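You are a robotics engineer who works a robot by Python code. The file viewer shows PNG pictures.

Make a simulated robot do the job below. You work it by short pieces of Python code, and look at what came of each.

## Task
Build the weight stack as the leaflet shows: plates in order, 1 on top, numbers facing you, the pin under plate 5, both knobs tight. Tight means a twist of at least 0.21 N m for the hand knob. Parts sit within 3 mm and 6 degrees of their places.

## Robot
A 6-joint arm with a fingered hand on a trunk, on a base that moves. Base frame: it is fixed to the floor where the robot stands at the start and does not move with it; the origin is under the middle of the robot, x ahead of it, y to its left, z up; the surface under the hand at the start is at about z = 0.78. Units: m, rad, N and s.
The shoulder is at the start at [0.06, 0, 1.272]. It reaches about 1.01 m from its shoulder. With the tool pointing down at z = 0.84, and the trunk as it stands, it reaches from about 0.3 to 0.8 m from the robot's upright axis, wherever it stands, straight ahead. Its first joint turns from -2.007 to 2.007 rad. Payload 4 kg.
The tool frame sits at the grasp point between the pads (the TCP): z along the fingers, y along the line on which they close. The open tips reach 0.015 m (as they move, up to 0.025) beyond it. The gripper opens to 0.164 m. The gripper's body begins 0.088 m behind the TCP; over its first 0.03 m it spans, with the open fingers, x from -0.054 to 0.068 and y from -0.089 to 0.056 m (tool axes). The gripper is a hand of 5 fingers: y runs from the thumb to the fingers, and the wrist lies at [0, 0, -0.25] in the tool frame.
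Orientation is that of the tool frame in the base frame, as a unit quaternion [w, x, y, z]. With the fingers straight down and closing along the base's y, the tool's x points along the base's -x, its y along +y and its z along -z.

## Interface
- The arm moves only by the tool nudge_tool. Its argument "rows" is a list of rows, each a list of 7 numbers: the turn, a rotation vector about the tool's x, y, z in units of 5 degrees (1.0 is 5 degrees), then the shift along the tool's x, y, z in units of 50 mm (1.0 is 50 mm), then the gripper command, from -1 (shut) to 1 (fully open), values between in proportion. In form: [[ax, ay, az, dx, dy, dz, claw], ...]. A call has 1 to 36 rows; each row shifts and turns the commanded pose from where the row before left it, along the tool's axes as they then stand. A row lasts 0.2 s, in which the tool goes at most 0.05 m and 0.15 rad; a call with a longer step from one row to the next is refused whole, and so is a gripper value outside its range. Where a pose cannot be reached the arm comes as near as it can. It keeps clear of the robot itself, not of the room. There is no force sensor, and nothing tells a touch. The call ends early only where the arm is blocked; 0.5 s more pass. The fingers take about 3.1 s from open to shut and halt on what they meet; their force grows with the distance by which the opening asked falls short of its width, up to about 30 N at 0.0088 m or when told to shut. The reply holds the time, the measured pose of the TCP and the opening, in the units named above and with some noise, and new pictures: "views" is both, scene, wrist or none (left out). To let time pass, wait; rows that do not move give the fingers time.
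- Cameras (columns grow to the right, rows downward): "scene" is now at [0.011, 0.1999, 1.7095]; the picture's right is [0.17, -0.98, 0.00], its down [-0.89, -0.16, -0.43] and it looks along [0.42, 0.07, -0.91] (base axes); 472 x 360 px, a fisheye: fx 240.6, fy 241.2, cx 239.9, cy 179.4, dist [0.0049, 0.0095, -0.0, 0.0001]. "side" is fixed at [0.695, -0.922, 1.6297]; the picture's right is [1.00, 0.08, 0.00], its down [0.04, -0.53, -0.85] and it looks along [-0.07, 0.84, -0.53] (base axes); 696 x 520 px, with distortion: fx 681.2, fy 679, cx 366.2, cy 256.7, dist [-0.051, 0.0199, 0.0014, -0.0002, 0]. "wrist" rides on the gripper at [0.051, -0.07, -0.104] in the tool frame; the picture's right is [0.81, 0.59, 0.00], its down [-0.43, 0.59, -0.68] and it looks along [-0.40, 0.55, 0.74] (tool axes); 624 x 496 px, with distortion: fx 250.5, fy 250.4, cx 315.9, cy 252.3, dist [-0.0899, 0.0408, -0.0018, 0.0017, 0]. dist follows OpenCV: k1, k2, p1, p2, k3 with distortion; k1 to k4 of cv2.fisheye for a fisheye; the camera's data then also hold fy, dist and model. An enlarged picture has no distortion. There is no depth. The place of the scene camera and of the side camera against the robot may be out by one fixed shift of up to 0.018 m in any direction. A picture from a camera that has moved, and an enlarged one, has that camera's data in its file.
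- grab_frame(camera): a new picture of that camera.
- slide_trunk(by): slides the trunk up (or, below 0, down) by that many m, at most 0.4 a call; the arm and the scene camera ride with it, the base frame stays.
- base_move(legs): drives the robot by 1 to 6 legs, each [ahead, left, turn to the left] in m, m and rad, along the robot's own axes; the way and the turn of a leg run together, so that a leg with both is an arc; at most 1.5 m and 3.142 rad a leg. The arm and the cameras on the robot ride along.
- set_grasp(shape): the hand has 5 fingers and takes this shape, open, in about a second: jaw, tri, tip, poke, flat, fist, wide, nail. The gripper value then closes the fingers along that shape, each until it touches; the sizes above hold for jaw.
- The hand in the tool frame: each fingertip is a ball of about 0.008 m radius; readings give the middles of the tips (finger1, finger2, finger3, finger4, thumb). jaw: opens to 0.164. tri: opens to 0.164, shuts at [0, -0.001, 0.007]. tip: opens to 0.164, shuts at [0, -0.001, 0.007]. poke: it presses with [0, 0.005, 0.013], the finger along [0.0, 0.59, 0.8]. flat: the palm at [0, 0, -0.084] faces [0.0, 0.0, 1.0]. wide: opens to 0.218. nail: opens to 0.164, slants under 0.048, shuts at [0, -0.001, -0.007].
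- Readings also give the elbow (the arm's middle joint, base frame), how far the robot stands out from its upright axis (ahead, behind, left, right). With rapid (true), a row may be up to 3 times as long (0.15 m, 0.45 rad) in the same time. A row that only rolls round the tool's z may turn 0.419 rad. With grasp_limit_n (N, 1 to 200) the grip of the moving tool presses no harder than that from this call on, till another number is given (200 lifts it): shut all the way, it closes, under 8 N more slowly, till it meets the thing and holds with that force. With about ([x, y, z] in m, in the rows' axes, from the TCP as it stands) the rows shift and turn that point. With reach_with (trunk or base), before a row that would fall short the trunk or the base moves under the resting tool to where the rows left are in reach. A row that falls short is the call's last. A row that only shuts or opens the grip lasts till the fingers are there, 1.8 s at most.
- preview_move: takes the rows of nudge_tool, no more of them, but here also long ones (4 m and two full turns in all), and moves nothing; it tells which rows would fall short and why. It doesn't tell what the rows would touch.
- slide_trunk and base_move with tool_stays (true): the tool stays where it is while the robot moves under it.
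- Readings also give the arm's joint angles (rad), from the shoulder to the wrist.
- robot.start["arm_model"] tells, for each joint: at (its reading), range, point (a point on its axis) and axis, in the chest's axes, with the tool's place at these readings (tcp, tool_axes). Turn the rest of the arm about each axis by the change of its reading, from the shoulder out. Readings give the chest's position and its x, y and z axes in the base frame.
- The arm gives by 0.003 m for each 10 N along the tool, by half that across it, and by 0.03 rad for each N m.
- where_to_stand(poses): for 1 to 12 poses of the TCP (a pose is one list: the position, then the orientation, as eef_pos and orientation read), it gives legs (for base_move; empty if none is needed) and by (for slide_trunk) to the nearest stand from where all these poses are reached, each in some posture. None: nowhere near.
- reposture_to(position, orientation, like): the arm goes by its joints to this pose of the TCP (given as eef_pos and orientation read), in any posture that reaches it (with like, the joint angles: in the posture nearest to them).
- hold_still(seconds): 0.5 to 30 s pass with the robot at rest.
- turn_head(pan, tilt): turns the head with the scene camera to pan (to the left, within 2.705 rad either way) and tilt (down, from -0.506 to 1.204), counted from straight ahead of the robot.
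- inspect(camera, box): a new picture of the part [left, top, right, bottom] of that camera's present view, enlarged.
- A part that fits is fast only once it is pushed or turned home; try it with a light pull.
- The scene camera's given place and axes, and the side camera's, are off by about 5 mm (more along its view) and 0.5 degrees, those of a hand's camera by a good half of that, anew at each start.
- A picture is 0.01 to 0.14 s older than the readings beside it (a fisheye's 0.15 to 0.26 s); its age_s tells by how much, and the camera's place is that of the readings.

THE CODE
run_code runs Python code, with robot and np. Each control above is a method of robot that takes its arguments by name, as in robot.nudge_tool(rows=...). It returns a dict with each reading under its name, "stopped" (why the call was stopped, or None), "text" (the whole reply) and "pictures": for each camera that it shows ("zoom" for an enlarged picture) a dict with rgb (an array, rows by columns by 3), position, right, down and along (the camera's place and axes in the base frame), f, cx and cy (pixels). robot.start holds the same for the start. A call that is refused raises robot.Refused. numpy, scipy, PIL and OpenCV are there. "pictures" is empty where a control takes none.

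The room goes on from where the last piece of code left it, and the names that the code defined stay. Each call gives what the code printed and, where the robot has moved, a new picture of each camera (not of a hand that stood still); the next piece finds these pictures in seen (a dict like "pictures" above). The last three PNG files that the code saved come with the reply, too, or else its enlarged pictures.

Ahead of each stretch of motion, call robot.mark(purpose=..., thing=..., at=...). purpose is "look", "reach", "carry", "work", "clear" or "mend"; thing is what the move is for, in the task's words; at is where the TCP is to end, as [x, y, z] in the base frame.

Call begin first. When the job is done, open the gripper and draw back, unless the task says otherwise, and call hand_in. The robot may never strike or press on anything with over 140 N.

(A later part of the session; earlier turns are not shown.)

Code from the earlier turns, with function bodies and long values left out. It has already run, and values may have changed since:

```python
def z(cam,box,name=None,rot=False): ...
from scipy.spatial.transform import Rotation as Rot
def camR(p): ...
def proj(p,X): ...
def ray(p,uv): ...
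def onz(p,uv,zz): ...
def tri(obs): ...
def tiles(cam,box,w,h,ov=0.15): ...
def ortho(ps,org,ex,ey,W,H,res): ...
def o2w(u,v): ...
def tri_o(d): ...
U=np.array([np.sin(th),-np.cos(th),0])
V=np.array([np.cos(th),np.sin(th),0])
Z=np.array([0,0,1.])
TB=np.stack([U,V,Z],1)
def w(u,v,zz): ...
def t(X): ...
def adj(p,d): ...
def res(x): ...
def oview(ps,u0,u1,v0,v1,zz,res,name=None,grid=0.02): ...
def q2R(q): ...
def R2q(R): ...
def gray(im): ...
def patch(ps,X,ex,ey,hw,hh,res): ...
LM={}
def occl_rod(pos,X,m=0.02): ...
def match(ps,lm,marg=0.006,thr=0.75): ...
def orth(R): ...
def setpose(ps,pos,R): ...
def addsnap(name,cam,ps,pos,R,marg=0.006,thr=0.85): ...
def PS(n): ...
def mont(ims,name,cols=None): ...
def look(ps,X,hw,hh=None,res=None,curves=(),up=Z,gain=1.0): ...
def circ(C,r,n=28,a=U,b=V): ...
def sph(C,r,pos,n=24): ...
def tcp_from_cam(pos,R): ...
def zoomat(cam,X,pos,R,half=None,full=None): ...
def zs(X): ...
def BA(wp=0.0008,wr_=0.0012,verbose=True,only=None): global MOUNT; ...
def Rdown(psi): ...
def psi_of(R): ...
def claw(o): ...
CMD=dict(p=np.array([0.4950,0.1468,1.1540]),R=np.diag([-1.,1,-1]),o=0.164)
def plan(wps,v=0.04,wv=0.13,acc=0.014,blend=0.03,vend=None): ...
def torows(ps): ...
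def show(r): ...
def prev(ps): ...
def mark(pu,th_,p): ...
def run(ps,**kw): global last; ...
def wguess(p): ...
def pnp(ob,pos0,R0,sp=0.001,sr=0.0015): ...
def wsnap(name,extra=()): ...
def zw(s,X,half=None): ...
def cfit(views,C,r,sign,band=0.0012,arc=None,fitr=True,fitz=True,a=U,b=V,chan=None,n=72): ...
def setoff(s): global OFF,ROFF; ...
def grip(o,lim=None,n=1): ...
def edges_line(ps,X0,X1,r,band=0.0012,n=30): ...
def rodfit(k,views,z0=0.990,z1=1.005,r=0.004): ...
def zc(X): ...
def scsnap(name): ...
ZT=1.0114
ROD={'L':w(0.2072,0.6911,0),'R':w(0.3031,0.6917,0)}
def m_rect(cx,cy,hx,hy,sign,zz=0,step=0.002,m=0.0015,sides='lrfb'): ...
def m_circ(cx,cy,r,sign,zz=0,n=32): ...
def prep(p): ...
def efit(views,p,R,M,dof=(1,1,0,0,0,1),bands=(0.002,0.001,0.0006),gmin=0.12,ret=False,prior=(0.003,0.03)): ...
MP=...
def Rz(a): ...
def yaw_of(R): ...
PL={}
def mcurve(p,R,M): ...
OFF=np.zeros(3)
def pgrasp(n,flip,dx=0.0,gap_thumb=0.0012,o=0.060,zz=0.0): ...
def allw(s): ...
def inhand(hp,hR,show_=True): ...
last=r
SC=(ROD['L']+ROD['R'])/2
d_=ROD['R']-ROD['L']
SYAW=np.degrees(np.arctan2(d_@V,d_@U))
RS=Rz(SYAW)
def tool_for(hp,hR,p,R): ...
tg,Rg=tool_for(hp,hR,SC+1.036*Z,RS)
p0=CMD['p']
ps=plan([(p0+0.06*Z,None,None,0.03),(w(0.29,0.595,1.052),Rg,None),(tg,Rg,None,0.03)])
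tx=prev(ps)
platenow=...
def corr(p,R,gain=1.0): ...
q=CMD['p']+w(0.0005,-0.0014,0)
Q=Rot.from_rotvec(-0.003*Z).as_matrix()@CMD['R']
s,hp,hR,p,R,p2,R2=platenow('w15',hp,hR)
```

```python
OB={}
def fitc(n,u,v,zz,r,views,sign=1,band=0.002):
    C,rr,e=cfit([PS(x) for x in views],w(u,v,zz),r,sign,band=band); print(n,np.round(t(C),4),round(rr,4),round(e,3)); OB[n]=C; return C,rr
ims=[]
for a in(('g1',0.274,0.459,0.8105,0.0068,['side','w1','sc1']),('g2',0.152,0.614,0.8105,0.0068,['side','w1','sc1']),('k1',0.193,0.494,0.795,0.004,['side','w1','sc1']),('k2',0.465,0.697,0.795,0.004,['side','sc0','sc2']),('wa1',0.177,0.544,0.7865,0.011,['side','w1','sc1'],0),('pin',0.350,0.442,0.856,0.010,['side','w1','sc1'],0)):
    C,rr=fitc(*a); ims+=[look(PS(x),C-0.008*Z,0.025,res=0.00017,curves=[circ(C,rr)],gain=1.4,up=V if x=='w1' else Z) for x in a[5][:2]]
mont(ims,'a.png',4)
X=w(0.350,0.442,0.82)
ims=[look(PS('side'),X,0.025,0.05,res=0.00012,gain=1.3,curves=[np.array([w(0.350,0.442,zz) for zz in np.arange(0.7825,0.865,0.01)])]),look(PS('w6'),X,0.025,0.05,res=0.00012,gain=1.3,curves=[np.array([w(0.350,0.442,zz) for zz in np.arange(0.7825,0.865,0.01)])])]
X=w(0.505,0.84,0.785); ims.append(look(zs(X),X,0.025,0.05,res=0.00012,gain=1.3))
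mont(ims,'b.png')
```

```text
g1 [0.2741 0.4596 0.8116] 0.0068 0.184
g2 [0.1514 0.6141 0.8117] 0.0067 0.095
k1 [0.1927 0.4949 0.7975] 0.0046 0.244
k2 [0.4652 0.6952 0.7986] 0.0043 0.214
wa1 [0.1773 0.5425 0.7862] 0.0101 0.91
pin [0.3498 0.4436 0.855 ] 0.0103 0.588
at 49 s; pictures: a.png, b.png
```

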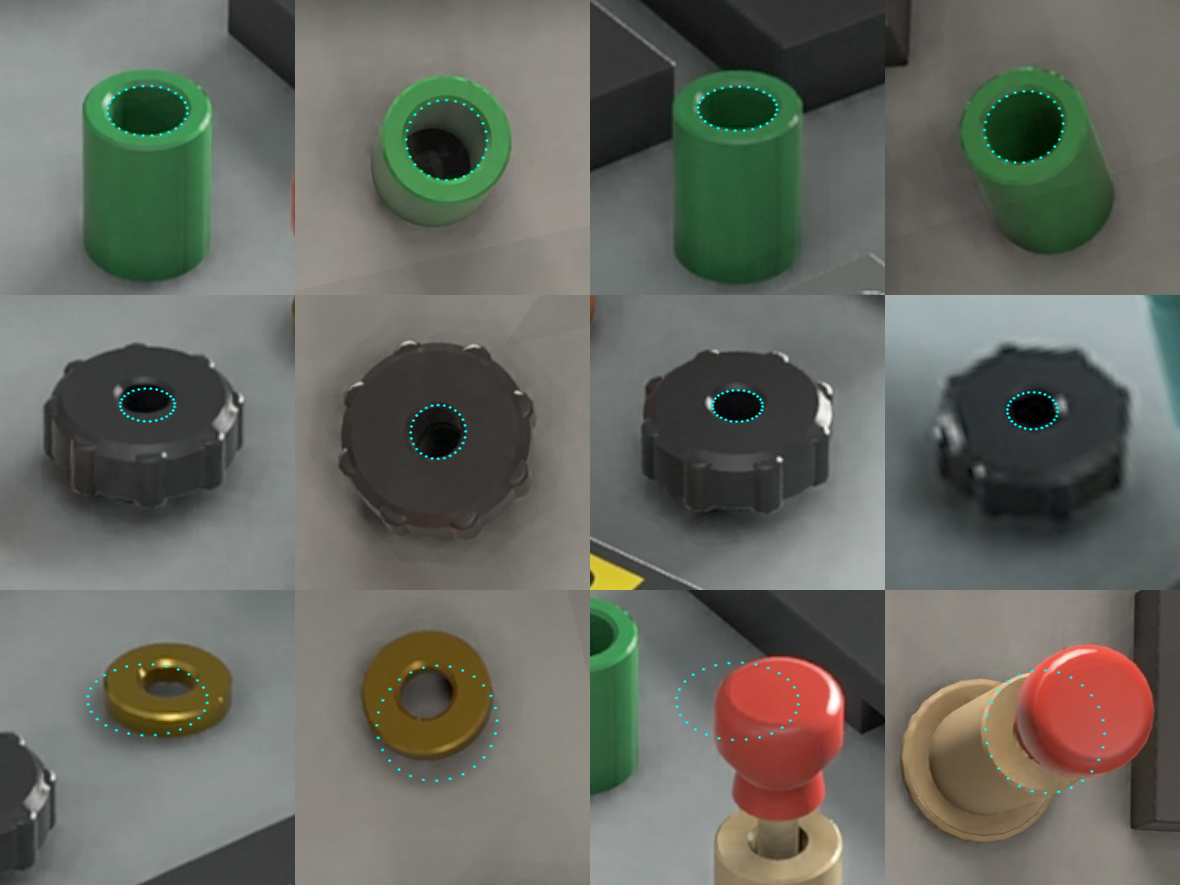

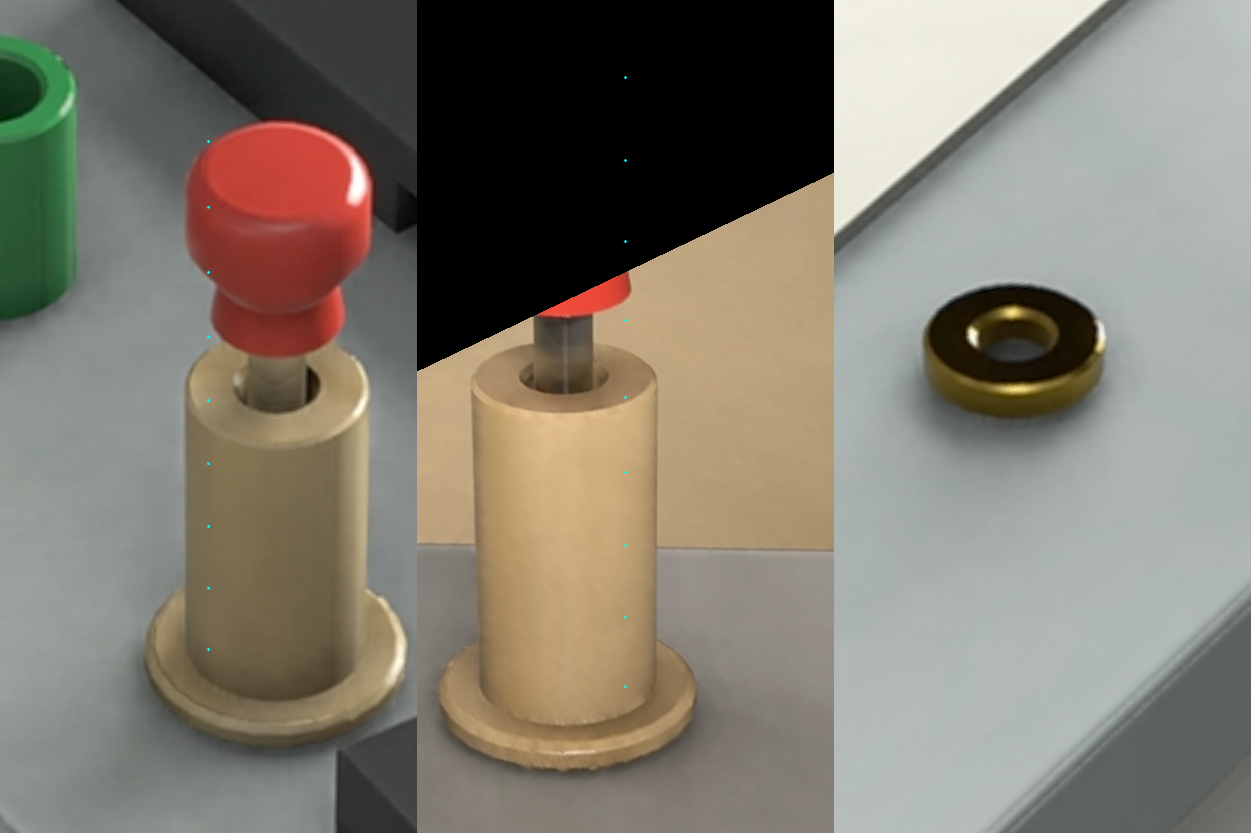

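```python
OB['pin']=w(0.357,0.447,0.859); OB['wa1']=w(0.177,0.547,0.7865)
FR=np.array([0.008,0.021,0.039,0.09,0.116]); FJ=np.array([[0.049,-0.041,0.024,-0.006,0.007],[0.0525,-0.042,0.034,-0.010,0.006],[0.061,-0.044,0.047,-0.012,0.007],[0.07,-0.048,0.085,-0.014,0.007],[0.078,-0.056,0.102,-0.028,-0.009]])
def handpts(o,shape):
    P=[];tag=[]
    for i,hd in enumerate((-18,54,126,198,270)):
        e=np.array([np.cos(np.radians(hd)),np.sin(np.radians(hd)),0])
        for r_ in ([0.116,0.096] if shape!='jaw' and i in(0,3) else [o/2+0.008]):
            a=[np.interp(r_,FR,FJ[:,c]) for c in range(5)]; J=[(0.043,-0.088),(a[0],a[1]),(a[2],a[3]),(r_,a[4]-0.001)]
            for k in range(3):
                for f in np.linspace(0,1,6):
                    rr,zz=np.array(J[k])*(1-f)+np.array(J[k+1])*f; P.append(np.r_[e*rr+[0,0,zz],0.0105-(0.0025*f if k==2 else 0)]); tag.append('f%d'%(i+1))
    for zz,rr in((-0.096,0.044),(-0.115,0.042),(-0.135,0.031),(-0.16,0.02),(-0.19,0.028),(-0.22,0.033),(-0.25,0.04),(-0.28,0.03)):
        for a in np.linspace(0,2*np.pi,20,endpoint=False): P.append([rr*np.cos(a),rr*np.sin(a),zz,0.012]); tag.append('body')
    for rr in(0,0.02):
        for a in np.linspace(0,2*np.pi,8,endpoint=False): P.append([rr*np.cos(a),rr*np.sin(a),-0.096,0.012]); tag.append('palm')
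    P.append([0.056,-0.077,-0.113,0.02]);P.append([0.04,-0.055,-0.12,0.012]);P.append([0.045,-0.062,-0.14,0.008]); tag+=['cam']*3
    return np.array(P),tag
def sd_cyl(X,c,r,z0,z1):
    a=np.linalg.norm(X[:,:2]-c[:2],axis=1)-r; b=abs(X[:,2]-(z0+z1)/2)-(z1-z0)/2
    return np.hypot(np.maximum(a,0),np.maximum(b,0))+np.minimum(np.maximum(a,b),0)
def sd_box(X,c,R,h):
    q=abs((X-c)@R)-h; return np.linalg.norm(np.maximum(q,0),axis=1)+np.minimum(q.max(1),0)
RL=Rz(0.46)@Rot.from_euler('x',-30,degrees=True).as_matrix()
OBS={'rodL':lambda X:np.minimum(sd_cyl(X,ROD['L'],0.006,0.78,0.9865),sd_cyl(X,ROD['L'],0.004,0.78,ZT)),'rodR':lambda X:np.minimum(sd_cyl(X,ROD['R'],0.006,0.78,0.9865),sd_cyl(X,ROD['R'],0.004,0.78,ZT)),
 'leaflet':lambda X:sd_box(X,w(0.2545,0.7428+0.075+0.001,0.7825+0.130),RL,np.array([0.2095,0.0015,0.151])),
 'pin':lambda X:sd_cyl(X,OB['pin'],0.0115,0.78,0.859),'g1':lambda X:sd_cyl(X,OB['g1'],0.011,0.78,0.8125),'g2':lambda X:sd_cyl(X,OB['g2'],0.011,0.78,0.8125),
 'k1':lambda X:sd_cyl(X,OB['k1'],0.017,0.78,0.7995),'k2':lambda X:sd_cyl(X,OB['k2'],0.017,0.78,0.7995),
 'stem':lambda X:np.minimum(sd_box(X,w(0.26,0.607,0.795),TB,np.array([0.072,0.010,0.006])),sd_box(X,w(0.343,0.607,0.795),TB,np.array([0.015,0.016,0.010]))),
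 'bar':lambda X:sd_box(X,w(0.012,0.792,0.7875),TB,np.array([0.016,0.07,0.005])),
 'table':lambda X:sd_box(X,w(0.255,0.665,0.7625),TB,np.array([0.285,0.265,0.02]))}
STK=[0.8085]
OBS['stack']=lambda X:sd_box(X,SC+(0.78+STK[0])/2*Z,RS,np.array([0.07,0.024,(STK[0]-0.78)/2]))
for n in PL: OBS['p%d'%n]=(lambda n:lambda X:sd_box(X,PL[n][0]-0.008*Z,PL[n][1],np.array([0.07,0.024,0.008])))(n)
del OBS['p8']
def check(ps,shape,held=None,skip=(),thr=0.012,o=None):
    out={}; prev_=(CMD['p'],CMD['R'],CMD['o'])
    for i,q in enumerate(ps):
        P,tag=handpts(o if o is not None else q[2],shape)
        if held is not None: P=np.vstack([P,held]); tag=tag+['held']*len(held)
        for f in(0.33,0.67,1):
            pp=prev_[0]*(1-f)+q[0]*f; RR=prev_[1]@Rot.from_rotvec(f*Rot.from_matrix(prev_[1].T@q[1]).as_rotvec()).as_matrix()
            X=pp+P[:,:3]@RR.T
            for k,fn in OBS.items():
                if k in skip: continue
                d=fn(X)-P[:,3]; j=d.argmin()
                if d[j]<thr and(k not in out or d[j]<out[k][0]): out[k]=(round(float(d[j]),4),tag[j],i)
        prev_=q
    print(len(ps),'rows; near:',out); return out
PLPTS=np.array([[x,y,zz,0.002] for x in np.linspace(-0.068,0.068,15) for y in(-0.022,0,0.022) for zz in(-0.002,-0.014)])
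def heldpts(hp,hR,M=PLPTS): return np.c_[hp+M[:,:3]@hR.T,M[:,3]]
STK[0]=0.8085+0.016
tg,Rg=pgrasp(7,False,gap_thumb=0.0,o=0.058,zz=-0.0015); print(t(tg))
p0=CMD['p']; mark('clear','plate 8',p0+0.085*Z)
grip(0.058)
ps=plan([(p0+0.085*Z,None,None),(w(0.15,0.655,1.052),Rdown(-110),None),(w(0.058,0.655,1.0),Rdown(-35),None),(tg+0.11*Z,Rg,None),(tg+0.036*Z,Rg,None,0.025)],wv=0.145,v=0.045)
check(ps,'tri'); print(prev(ps)); print(last['fingertips'])
X=SC+0.82*Z
mont([look(zs(X),X,0.09,0.065,res=0.00022,gain=1.4)],'a.png')
```

```text
[0.05576239 0.67392681 0.797     ]
t 50.7 at [0.2613 0.6834 0.9618] psi -179.9 err mm [ 2.5 -1.2  1.6] mrad [ 1.6  4.5 -0.5] w 0.0619 stopped None j [-0.504, 0.894, 0.0, 1.431, 0.047, 0.82, 2.894] chest z 1.2716
[[0.1119, -0.0357, -0.0103], [0.0209, 0.0301, 0.0059], [-0.0223, 0.0301, 0.0062], [-0.1063, -0.0329, -0.0056], [0.0002, -0.0388, 0.0063]]
29 rows; near: {'rodL': (0.0064, 'f4', 0), 'rodR': (0.0109, 'f1', 0)}
every row is in reach
fingertips at the last pose, as now bent (base frame): [[0.446, 0.464, 0.845], [0.555, 0.436, 0.829], [0.582, 0.403, 0.829], [0.586, 0.297, 0.84], [0.515, 0.376, 0.829]]
[[0.1119, -0.0357, -0.0103], [0.0209, 0.0301, 0.0059], [-0.0223, 0.0301, 0.0062], [-0.1063, -0.0329, -0.0056], [0.0002, -0.0388, 0.0063]]
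at 51 s; pictures: scene, wrist, side, a.png
```

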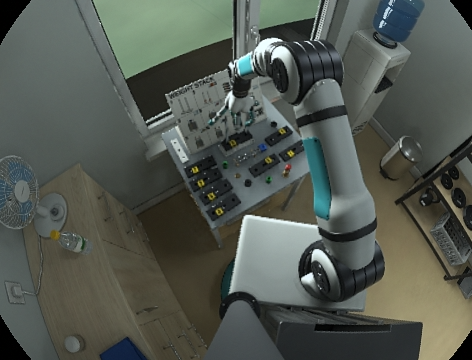

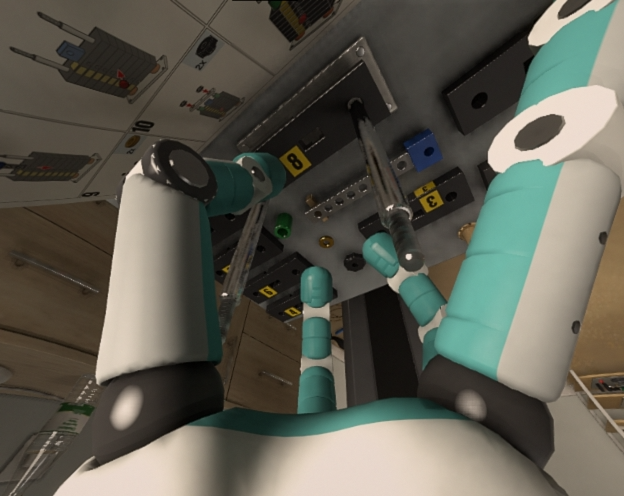

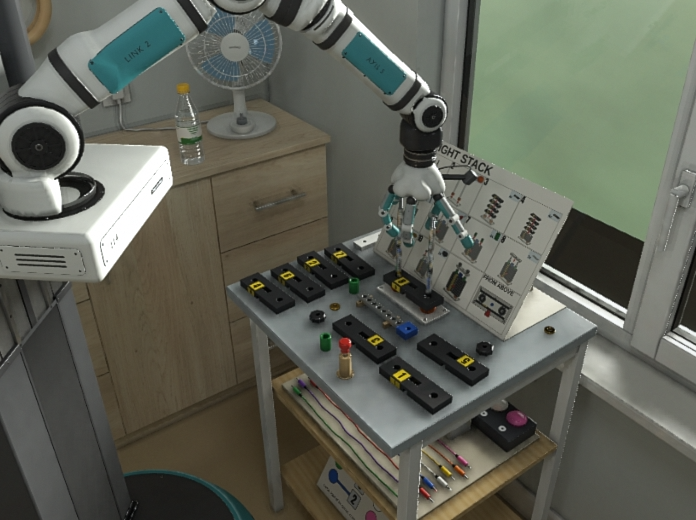

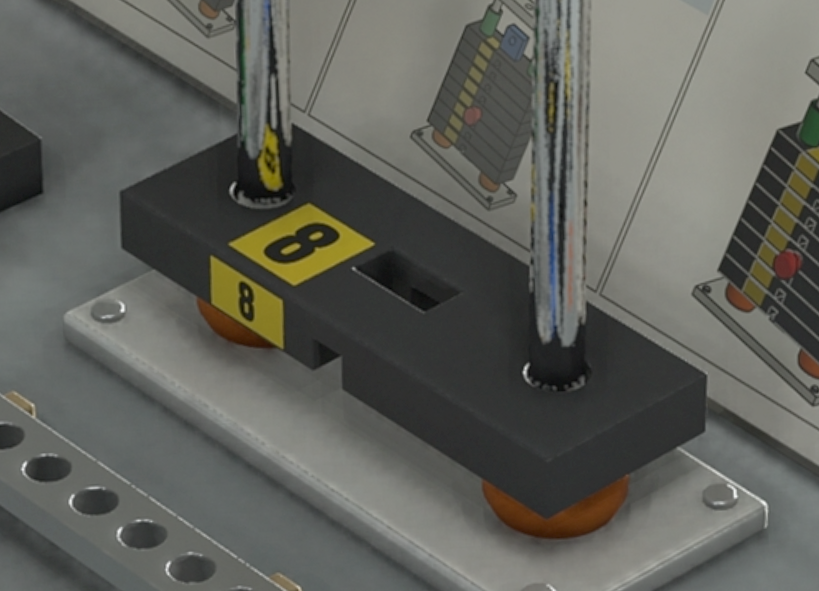

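```python
def stackfit(k):
    X=SC+(0.8085+0.016*k)*Z; sv=zs(X); p,R,e=efit([sv],X,RS,MP,dof=(1,1,1,0,0,1),bands=(0.003,0.0015,0.0007),prior=(0.001,0.01)); print('stack top',np.round(t(p),4),round(yaw_of(R),2),e); return p,R
stackfit(1)
p,R,e=efit([zs(PL[1][0])],*PL[1],MP,bands=(0.003,0.0015,0.0007)); print('plate1',np.round(1000*t(p-PL[1][0]),2),yaw_of(R),e)
mark('reach','plate 7',tg)
run(ps); print(last['fingertips'])
LM['P7']['ok']=True
s=wsnap('w16',extra=mcurve(*PL[7],MP)[::10]); setoff(s)
check(plan([(tg,Rg,None)]),'tri')
```

```text
stack top [0.2547 0.6911 0.824 ] 0.69 (117, 0.107)
plate1 [-0.04  0.16  0.  ] 3.9045301577871574 (204, 0.094)
t 56.9 at [0.0574 0.6742 0.8348] psi -1.9 err mm [1.6 0.3 1.8] mrad [-1.6  3.7 -0.3] w 0.0606 stopped None j [-0.848, 1.119, 0.0, 1.396, 0.009, 0.625, 0.152] chest z 1.271
[[0.1127, -0.0365, -0.0105], [0.0209, 0.0301, 0.0059], [-0.0223, 0.0301, 0.0062], [-0.1108, -0.036, -0.0089], [0.0006, -0.0378, 0.0059]]
w16 n 4 res 0.06 tcp [0.0566 0.6729 0.8343] -cmd mm [ 0.86 -1.05  1.25] mrad [-2.9  5.5  2.3]
OFF [ 0.86 -1.05  1.25] [-2.9  5.5  2.3]
3 rows; near: {'g2': (0.0039, 'f4', 2), 'p7': (-0.0, 'f5', 2), 'p2': (-0.0016, 'f5', 2), 'bar': (0.0071, 'f2', 2), 'table': (0.0006, 'f2', 2)}
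at 57 s; pictures: scene, wrist, side, 550_zoom.png, 551_zoom.png, 552_zoom.png
```

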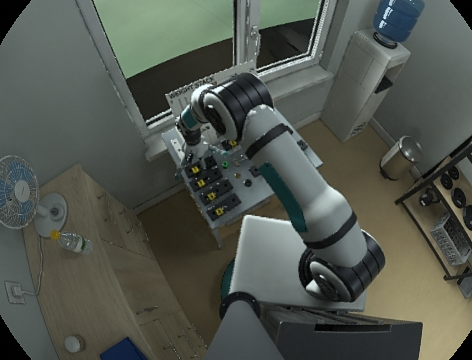

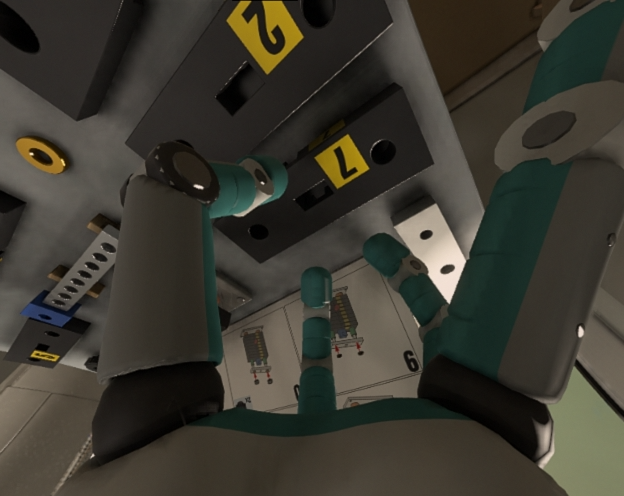

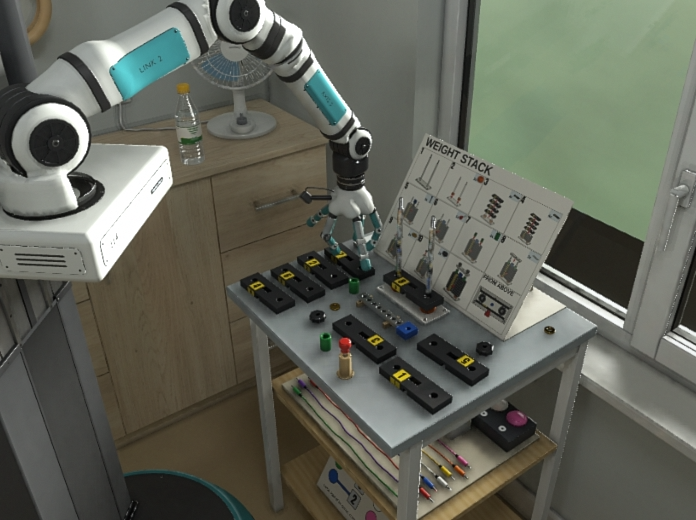

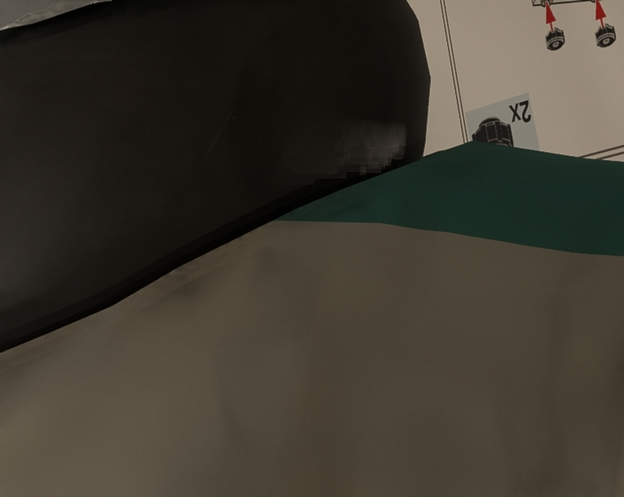

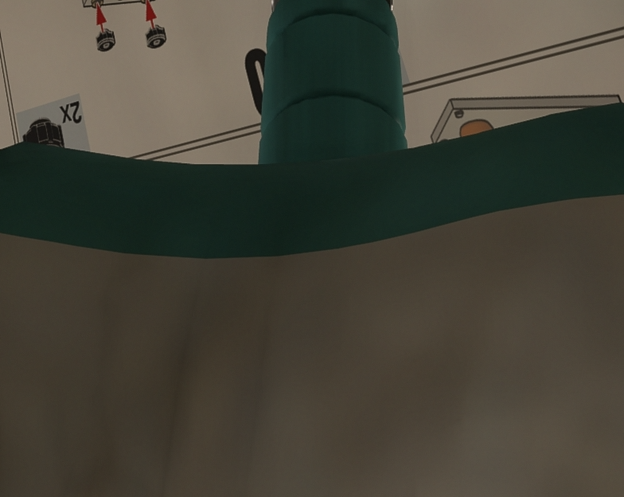

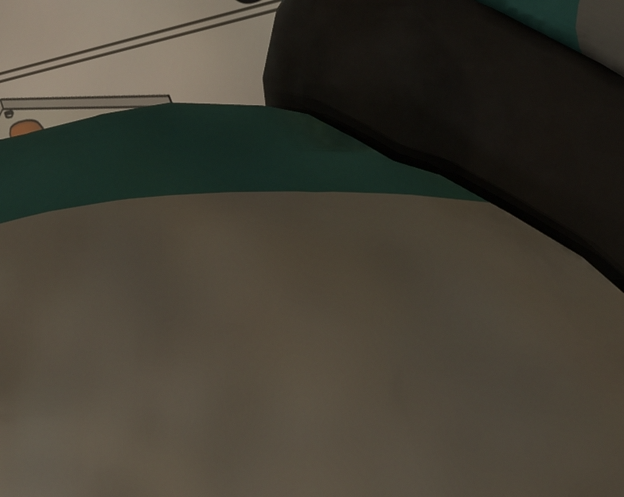

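```python
OFFM=w(0.0007,-0.0005,0.001)
tg,Rg=pgrasp(7,False,gap_thumb=-0.0004,o=0.060,zz=-0.0012); print(t(tg))
run(plan([(tg+0.022*Z-OFFM,None,None,0.012),(tg-OFFM,None,None,0.007)],blend=0.006)); print(last['fingertips'])
r=grip(0.0,200)
LM['P7']['ok']=False
def hfmt(hp,hR): 
    f=np.diag([1,-1,-1]) if hR[0,0]>0 else np.diag([-1,1,-1])
    return np.round(hp,4),np.round(np.degrees(Rot.from_matrix(hR@f).as_rotvec()),2)
hp,hR,e,vw=inhand(Rg.T@(PL[7][0]-tg),Rg.T@PL[7][1]); print(*hfmt(hp,hR),e)
p,R,e=efit([zs(PL[2][0])],*PL[2],MP,bands=(0.003,0.0015,0.0007)); print('plate2',np.round(1000*t(p-PL[2][0]),2),yaw_of(R),e)
mont([look(vw,hp,0.075,0.05,res=0.00016,curves=[mcurve(hp,hR,MP)],gain=1.5,up=-Z)],'a.png')
```

```text
[0.05580769 0.67532607 0.7973    ]
t 58.4 at [0.0587 0.6764 0.7966] psi -1.9 err mm [3.6 0.6 0.3] mrad [-1.6  3.7 -0.3] w 0.0592 stopped None j [-0.848, 1.21, 0.0, 1.33, 0.009, 0.6, 0.154] chest z 1.271
[[0.1127, -0.0365, -0.0105], [0.0209, 0.0301, 0.0059], [-0.0223, 0.0301, 0.0062], [-0.1108, -0.036, -0.0089], [-0.0008, -0.0382, 0.0073]]
t 59.7 at [0.0588 0.6762 0.7962] psi -1.9 err mm [ 3.7  0.4 -0.1] mrad [-1.6  3.7 -0.3] w 0.0487 stopped None j [-0.848, 1.21, 0.0, 1.33, 0.009, 0.6, 0.154] chest z 1.2709
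[[0.1095, -0.0358, -0.0072], [0.0156, 0.0232, 0.0061], [-0.0149, 0.0229, 0.0062], [-0.1098, -0.0365, -0.0073], [0.0004, -0.0345, 0.0061]]
[ 0.0003 -0.0056 -0.0015] [ 0.03 -0.07 -0.1 ] (179, 0.044)
plate2 [-0.01 -0.05  0.  ] 0.3421630373012145 (186, 0.093)
at 60 s; pictures: scene, wrist, side, a.png
```

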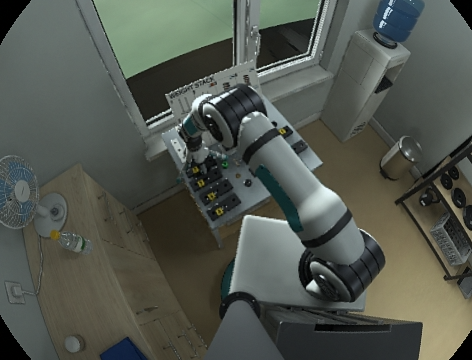

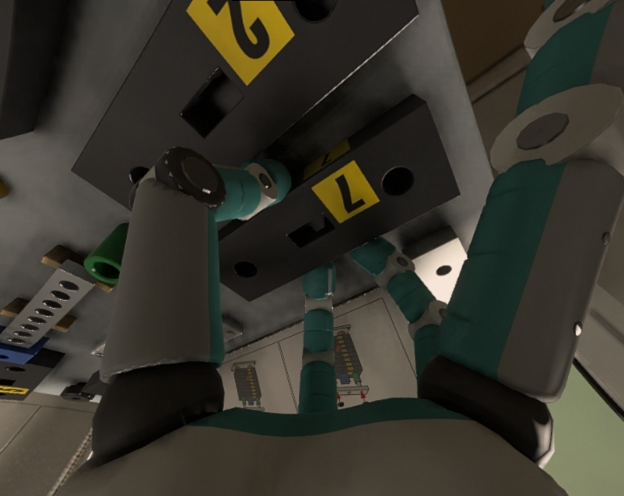

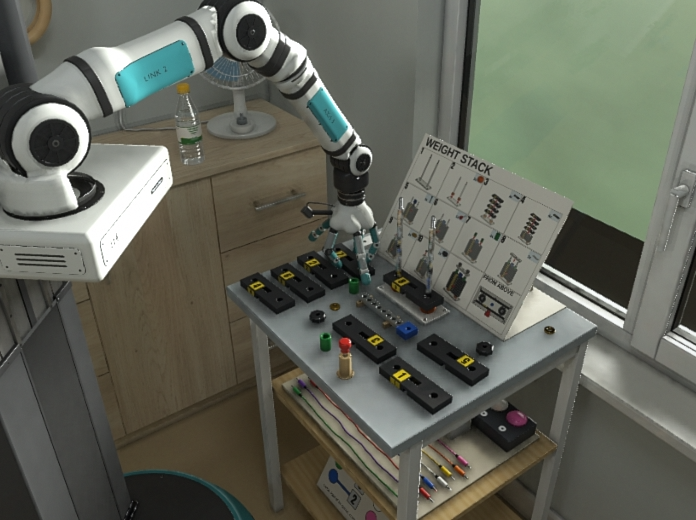

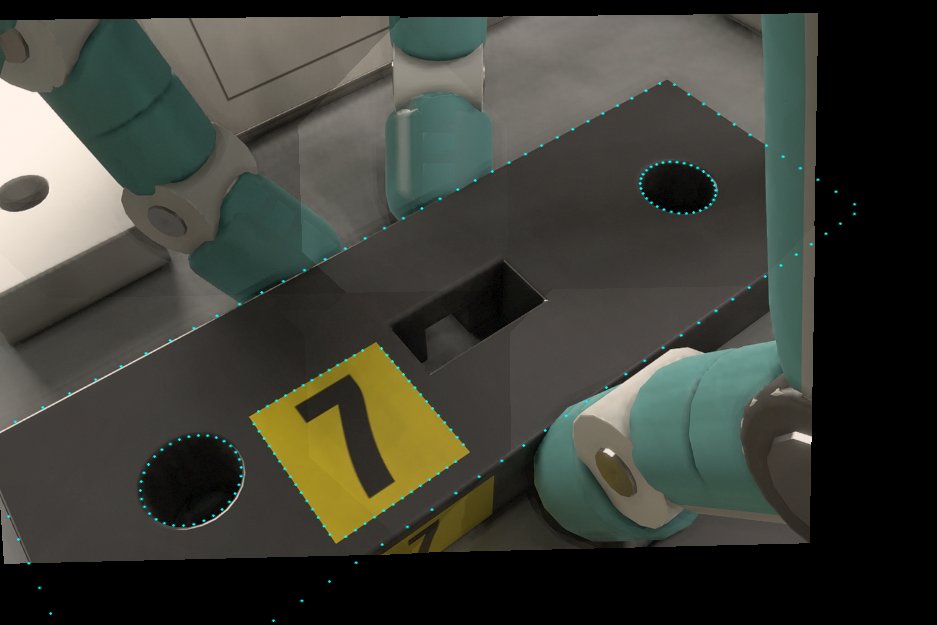

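```python
def platenow(name,hp,hR,pic='a.png'):
    s=wsnap(name); setoff(s); pt,Rt=tcp_from_cam(s['pos'],s['R'])
    hp,hR,e,vw=inhand(hp,hR); print('in hand',*hfmt(hp,hR),e)
    p,R=pt+Rt@hp,Rt@hR; vw=setpose(vw,s['pos'],s['R'])
    sv=zs(p)
    print(' holes-rods mm',[np.round(1000*t(p+R@[sg*0.048,0,-0.016]-ROD[k]-ZT*Z),2) for sg,k in((-1,'L'),(1,'R'))],'rot',np.round(np.degrees(Rot.from_matrix(RS.T@R).as_rotvec()),2),e)
    cv=[mcurve(p,R,MP)]+[circ(ROD[k]+ZT*Z,0.003,12) for k in 'LR']+[circ(ROD[k]+(ZT-0.0257)*Z,0.006,16) for k in 'LR']
    mont([look(sv,p-0.012*Z,0.08,0.055,res=0.00022,curves=cv,gain=1.4),look(vw,p-0.01*Z,0.07,0.055,res=0.00022,curves=cv,gain=1.4)],pic)
    return s,hp,hR,p,R
OFFS=w(0.0005,-0.0004,0.001)
hp0=hp+[0,-0.0005,0.0008]
tg,Rg=tool_for(hp0,hR,SC+1.034*Z,RS); p0=CMD['p']
del OBS['p7']
ps=plan([(p0+0.02*Z,None,None,0.01),(p0+0.17*Z-0.005*V,None,None),(w(0.085,0.685,1.052),Rg,None),(tg-OFFS+0.016*Z,Rg,None),(tg-OFFS,Rg,None,0.012)],blend=0.02)
check(ps,'tri',heldpts(hp,hR),o=0.05); tx=prev(ps); print(tx[:60])
mark('carry','plate 7',tg-0.075*Z)
run(ps); print(last['fingertips'])
s,hp,hR,p,R=platenow('w17',hp,hR)
```

```text
16 rows; near: {'g2': (0.0058, 'f4', 0), 'bar': (0.0091, 'f2', 0), 'table': (0.0017, 'held', 0), 'p2': (0.0034, 'f5', 0), 'rodL': (0.0064, 'held', 15), 'rodR': (0.0064, 'held', 15)}
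every row is in reach
fingertips at the last pose, as now be
t 63.4 at [0.2566 0.6977 1.0334] psi 0.1 err mm [ 1.7 -0.2  1.1] mrad [ 2.2  2.2 -2.3] w 0.0476 stopped None j [-0.527, 0.799, 0.0, 1.393, 0.005, 0.944, -0.195] chest z 1.271
[[0.089, -0.028, 0.0049], [0.0144, 0.0212, 0.0049], [-0.013, 0.0205, 0.0062], [-0.0975, -0.0322, 0.0021], [0.0001, -0.0355, 0.0054]]
w17 n 15 res 0.06 tcp [0.2545 0.6975 1.0337] -cmd mm [-0.43 -0.41  1.35] mrad [-0.6  2.7 -4.3]
OFF [-0.43 -0.41  1.35] [-0.6  2.7 -4.3]
in hand [ 0.0002 -0.007  -0.0006] [-0.6  -0.18 -0.02] (169, 0.075)
 holes-rods mm [array([-0.96, -0.48,  6.88]), array([-0.86, -1.02,  6.8 ])] rot [ 0.6   0.04 -0.33] (169, 0.075)
at 63 s; pictures: scene, wrist, side, a.png
```

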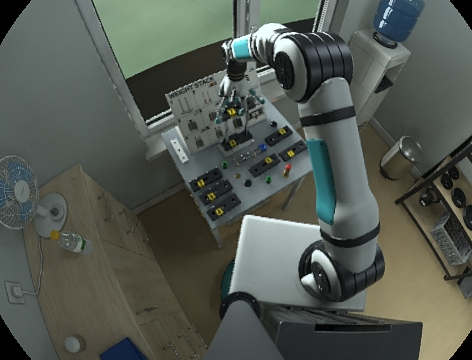

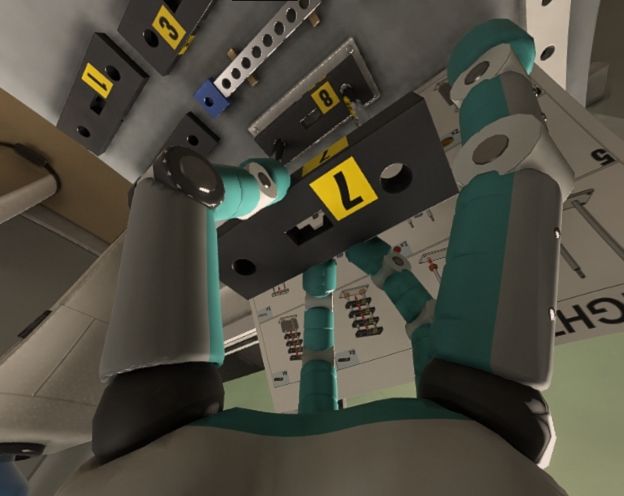

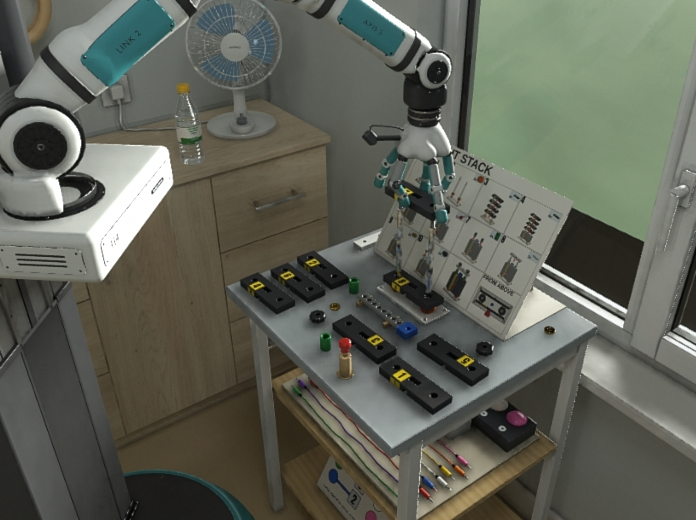

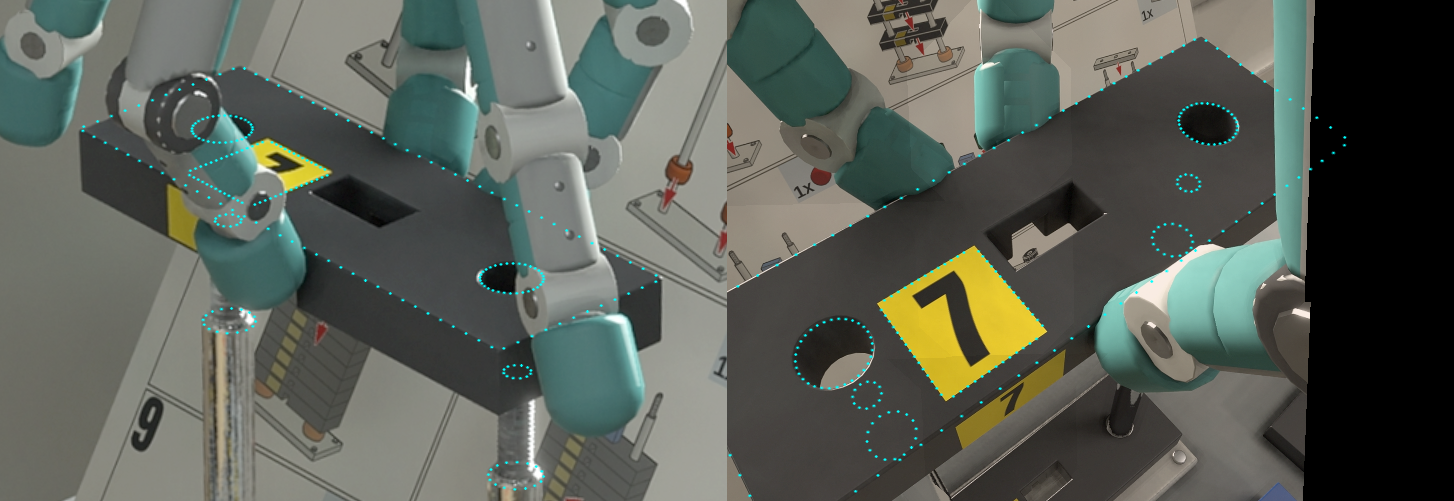

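```python
def lower(p,R,ztop,name):
    """p,R: measured pose of the held plate; half of the arm's present lag is expected to go"""
    dR=Rot.from_rotvec(0.6*Rot.from_matrix(RS@R.T).as_rotvec()).as_matrix()
    c=p+R@[0,0,-0.012]; d=SC-c; d[2]=0; lag=OFF-OFFS; lag[2]=0
    q=CMD['p']+d+0.6*lag; Q=dR@CMD['R']; dz=ztop-p[2]; zs_=0.9865+0.016-p[2]
    print('trim mm',np.round(1000*t(d+0.6*lag),2))
    run(plan([(q-0.005*Z,Q,None,0.005),(q+(zs_+0.003)*Z,Q,None,0.012),(q+(zs_-0.005)*Z,Q,None,0.005),(q+dz*Z,Q,None,0.015)],blend=0.002))
lower(p,R,0.959,'7')
s,hp,hR,p,R=platenow('w18',hp,hR)
```

```text
trim mm [0.35 0.78 0.  ]
t 65.5 at [0.2586 0.6991 0.9587] psi 0.5 err mm [3.4 0.5 1.6] mrad [0.6 5.6 0.6] w 0.0479 stopped None j [-0.525, 0.932, 0.0, 1.37, 0.009, 0.841, -0.206] chest z 1.271
w18 n 13 res 0.05 tcp [0.2554 0.6979 0.9574] -cmd mm [ 0.13 -0.73  0.28] mrad [ 0.5  5.9 -0.4]
OFF [ 0.13 -0.73  0.28] [ 0.5  5.9 -0.4]
in hand [ 0.0002 -0.0076 -0.0004] [-0.74 -0.7  -0.14] (147, 0.048)
 holes-rods mm [array([  0.18,  -1.07, -69.9 ]), array([  0.28,  -0.71, -69.38])] rot [ 0.45 -0.31  0.21] (147, 0.048)
at 65 s; pictures: scene, wrist, side, a.png
```

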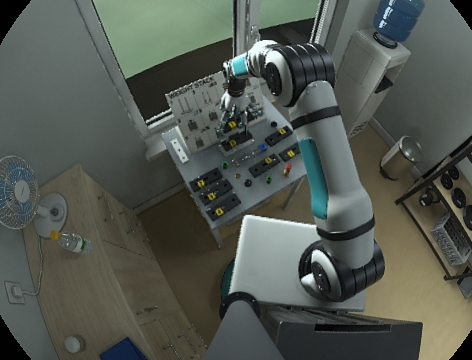

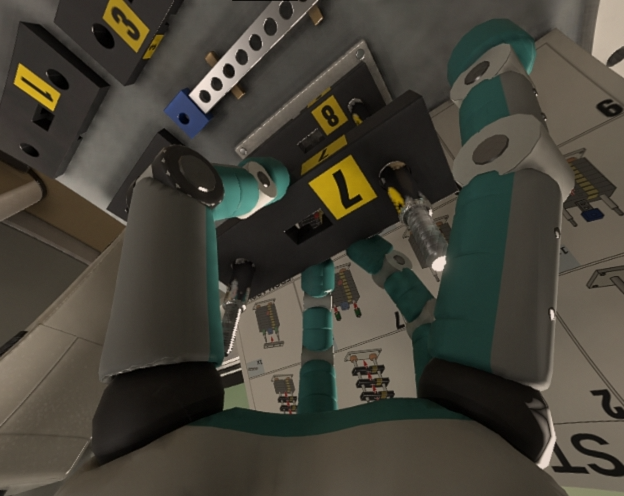

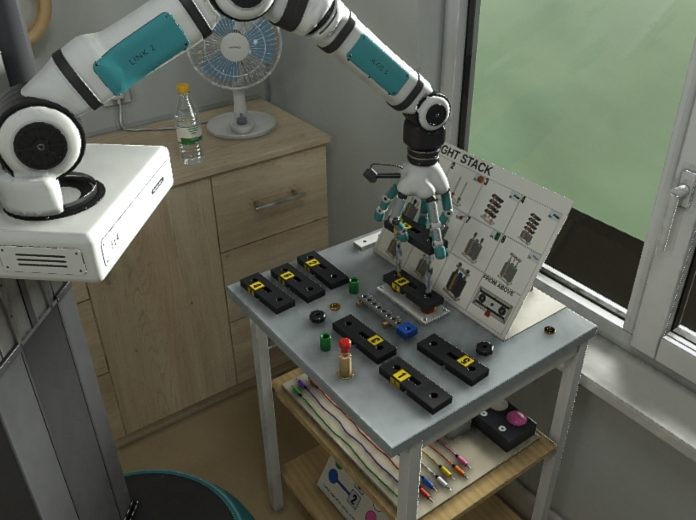

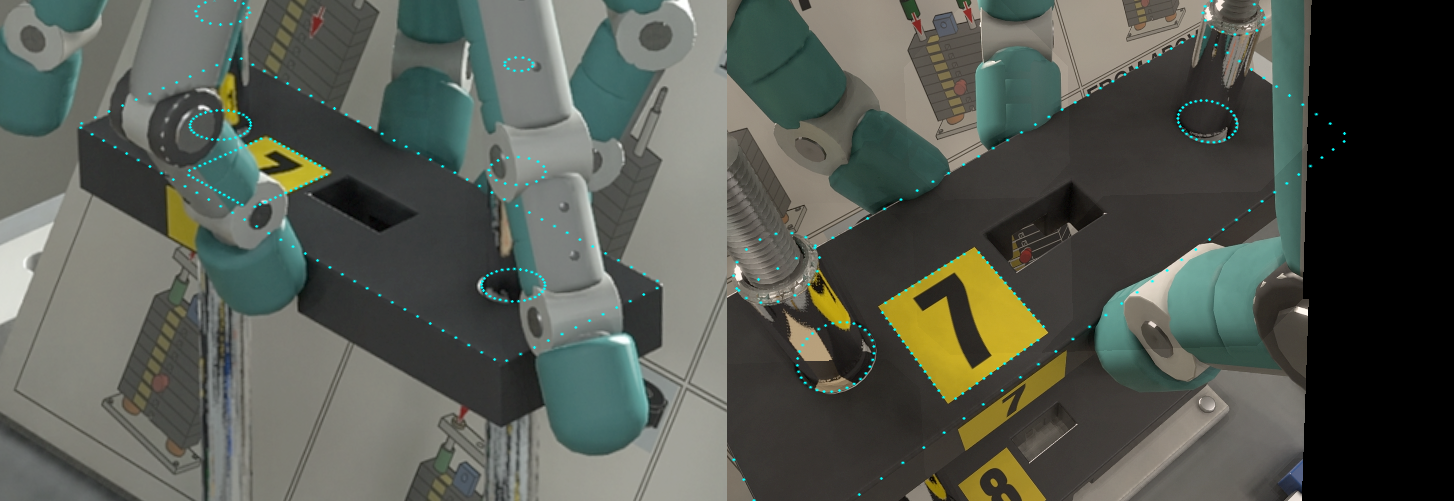

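```python
def release(n,k):
    p0=CMD['p']; mark('clear','plate %d'%n,p0+0.08*Z); grip(0.059); STK[0]=0.808+0.016*k; return stackfit(k)
release(7,2)
def gapscan(n,flip,dx):
    keep=dict(CMD)
    for g in(0,0.001,0.002,0.003):
        tg,Rg=pgrasp(n,flip,dx=dx,gap_thumb=g,o=0.060,zz=-0.0012); CMD.update(p=tg+0.03*Z,R=Rg); print(g,end=' '); check([(tg,Rg,0.06)],'tri',thr=0.008,skip=('table',))
    CMD.update(keep)
gapscan(6,False,-0.001)
def reach(n,flip,g,dx,via):
    tg,Rg=pgrasp(n,flip,dx=dx,gap_thumb=g,o=0.060,zz=-0.0012); c=tg-OFFM
    ps=plan(via(c,Rg)+[(c+0.075*Z,Rg,0.059),(c+0.028*Z,Rg,None,0.022),(c,Rg,None,0.008)],wv=0.145,v=0.045,blend=0.025)
    check(ps,'tri',thr=0.008,skip=('table',)); print(prev(ps)[:200]); return tg,Rg,ps
p0=CMD['p']
tg,Rg,ps=reach(6,False,0.0015,-0.001,lambda c,Rg:[(p0+0.085*Z,None,None),(w(0.17,0.60,1.04),None,None)])
```

```text
t 66.8 at [0.2576 0.6981 0.9566] psi 0.5 err mm [ 2.3 -0.6 -0.5] mrad [-1.3  4.8  0.6] w 0.0598 stopped None j [-0.527, 0.935, 0.0, 1.367, 0.009, 0.845, -0.204] chest z 1.2714
[[0.1072, -0.0351, -0.006], [0.021, 0.0301, 0.0064], [-0.0222, 0.0309, 0.006], [-0.1098, -0.0357, -0.008], [-0.0002, -0.0388, 0.0073]]
stack top [0.2557 0.6913 0.8407] -0.05 (140, 0.064)
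0 1 rows; near: {'p6': (-0.0, 'f5', 0), 'p2': (-0.0026, 'f3', 0), 'p4': (0.0022, 'f5', 0), 'k1': (0.0037, 'f4', 0)}
0.001 1 rows; near: {'p6': (0.001, 'f5', 0), 'p2': (-0.0018, 'f3', 0), 'p4': (0.0014, 'f5', 0), 'k1': (0.0033, 'f4', 0)}
0.002 1 rows; near: {'p2': (-0.0009, 'f3', 0), 'p6': (0.002, 'f5', 0), 'p4': (0.0007, 'f5', 0), 'k1': (0.003, 'f4', 0)}
0.003 1 rows; near: {'p2': (0.0, 'f3', 0), 'p6': (0.0017, 'f3', 0), 'p4': (-0.0002, 'f5', 0), 'k1': (0.0027, 'f4', 0)}
18 rows; near: {'rodL': (0.0063, 'f1', 0), 'rodR': (0.0065, 'f4', 0), 'p6': (0.0005, 'f5', 17), 'p2': (-0.0019, 'f3', 17), 'p4': (0.0012, 'f5', 17), 'k1': (0.0031, 'f4', 17)}
every row is in reach
fingertips at the last pose, as now bent (base frame): [[0.339, 0.359, 0.804], [0.446, 0.344, 0.791], [0.476, 0.314, 0.792], [0.492, 0.205, 0.806], [0.413, 0.281, 0.791]]
at 67 s; pictures: scene, wrist, side, 642_zoom.png
```

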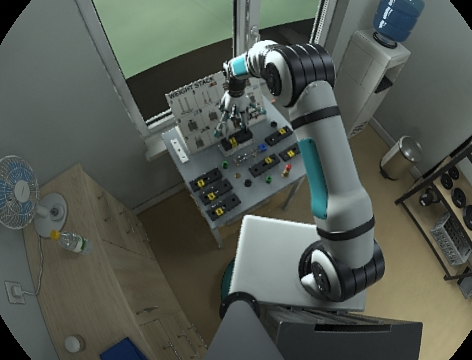

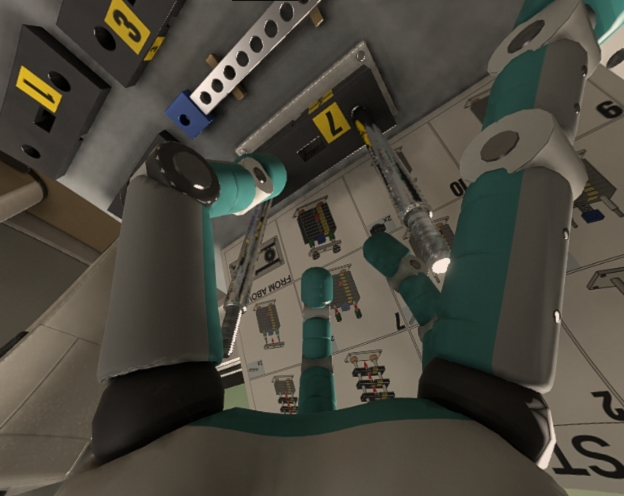

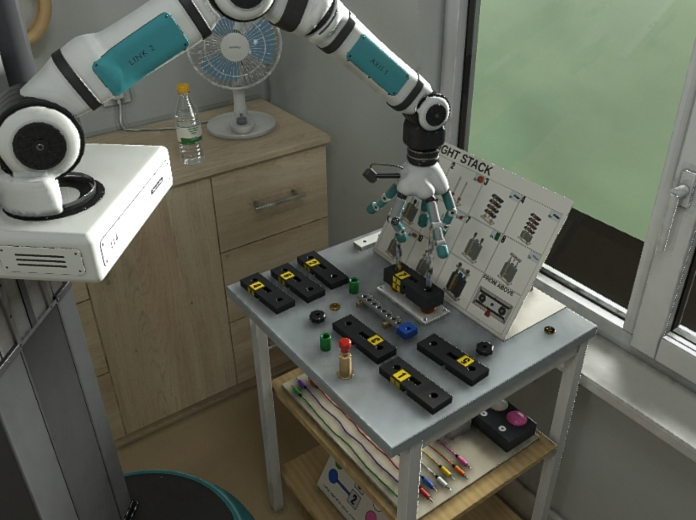

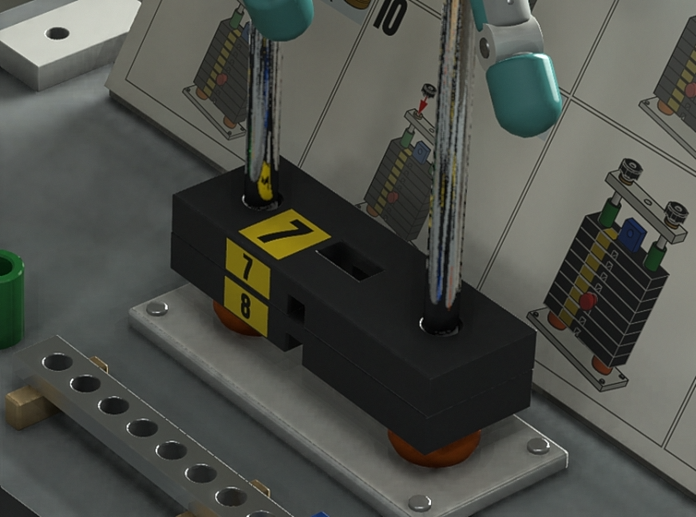

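```python
tg,Rg,ps=reach(6,False,0.0027,-0.001,lambda c,Rg:[(p0+0.085*Z,None,None),(w(0.17,0.60,1.04),None,None)])
def pick(n,tg,Rg,ps,nb=()):
    mark('reach','plate %d'%n,tg); run(ps); print(last['fingertips'])
    grip(0.0,200); LM['P%d'%n]['ok']=False; OBS.pop('p%d'%n,None)
    hp,hR,e,vw=inhand(Rg.T@(PL[n][0]-tg),Rg.T@PL[n][1]); print(*hfmt(hp,hR),e)
    for k in nb:
        p,R,e=efit([zs(PL[k][0])],*PL[k],MP,bands=(0.003,0.0015,0.0007)); print('plate',k,'moved',np.round(1000*t(p-PL[k][0]),2),round(yaw_of(R)-yaw_of(PL[k][1]),2),e)
    mont([look(vw,hp,0.075,0.05,res=0.0002,curves=[mcurve(hp,hR,MP)],gain=1.5,up=-Z)],'a.png')
    return hp,hR
hp,hR=pick(6,tg,Rg,ps,(2,4))
```

```text
18 rows; near: {'rodL': (0.0063, 'f1', 0), 'rodR': (0.0065, 'f4', 0), 'p6': (0.0017, 'f5', 17), 'p2': (-0.0007, 'f3', 17), 'p4': (0.0002, 'f5', 17), 'k1': (0.0027, 'f4', 17)}
every row is in reach
fingertips at the last pose, as now bent (base frame): [[0.338, 0.358, 0.804], [0.445, 0.343, 0.791], [0.476, 0.313, 0.792], [0.491, 0.204, 0.806], [0.412, 0.28, 0.791]]
t 70.9 at [0.0578 0.5327 0.7989] psi 3.8 err mm [1.1 0.4 2.6] mrad [-0.9  1.8 -1.5] w 0.0597 stopped None j [-0.888, 1.0, 0.0, 1.871, 0.014, 0.269, 0.093] chest z 1.271
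[[0.1119, -0.036, -0.0101], [0.0215, 0.0304, 0.007], [-0.0222, 0.0309, 0.006], [-0.1117, -0.0358, -0.0083], [0.0008, -0.0377, 0.0072]]
t 72.9 at [0.0585 0.5321 0.7978] psi 3.8 err mm [ 1.8 -0.2  1.5] mrad [-2.7  0.9 -1.5] w 0.0502 stopped None j [-0.888, 1.002, 0.0, 1.869, 0.016, 0.271, 0.091] chest z 1.271
[[0.0939, -0.0311, 0.0036], [0.0148, 0.0254, 0.0046], [-0.0162, 0.0259, 0.0054], [-0.1, -0.0324, -0.0007], [0.0005, -0.0318, 0.0058]]
[-0.0017 -0.0029 -0.0001] [ 0.18 -0.07 -0.22] (179, 0.066)
plate 2 moved [-0.11 -0.02  0.  ] -0.02 (136, 0.085)
plate 4 moved [0.16 0.02 0.  ] -0.02 (182, 0.111)
at 73 s; pictures: scene, wrist, side, a.png
```

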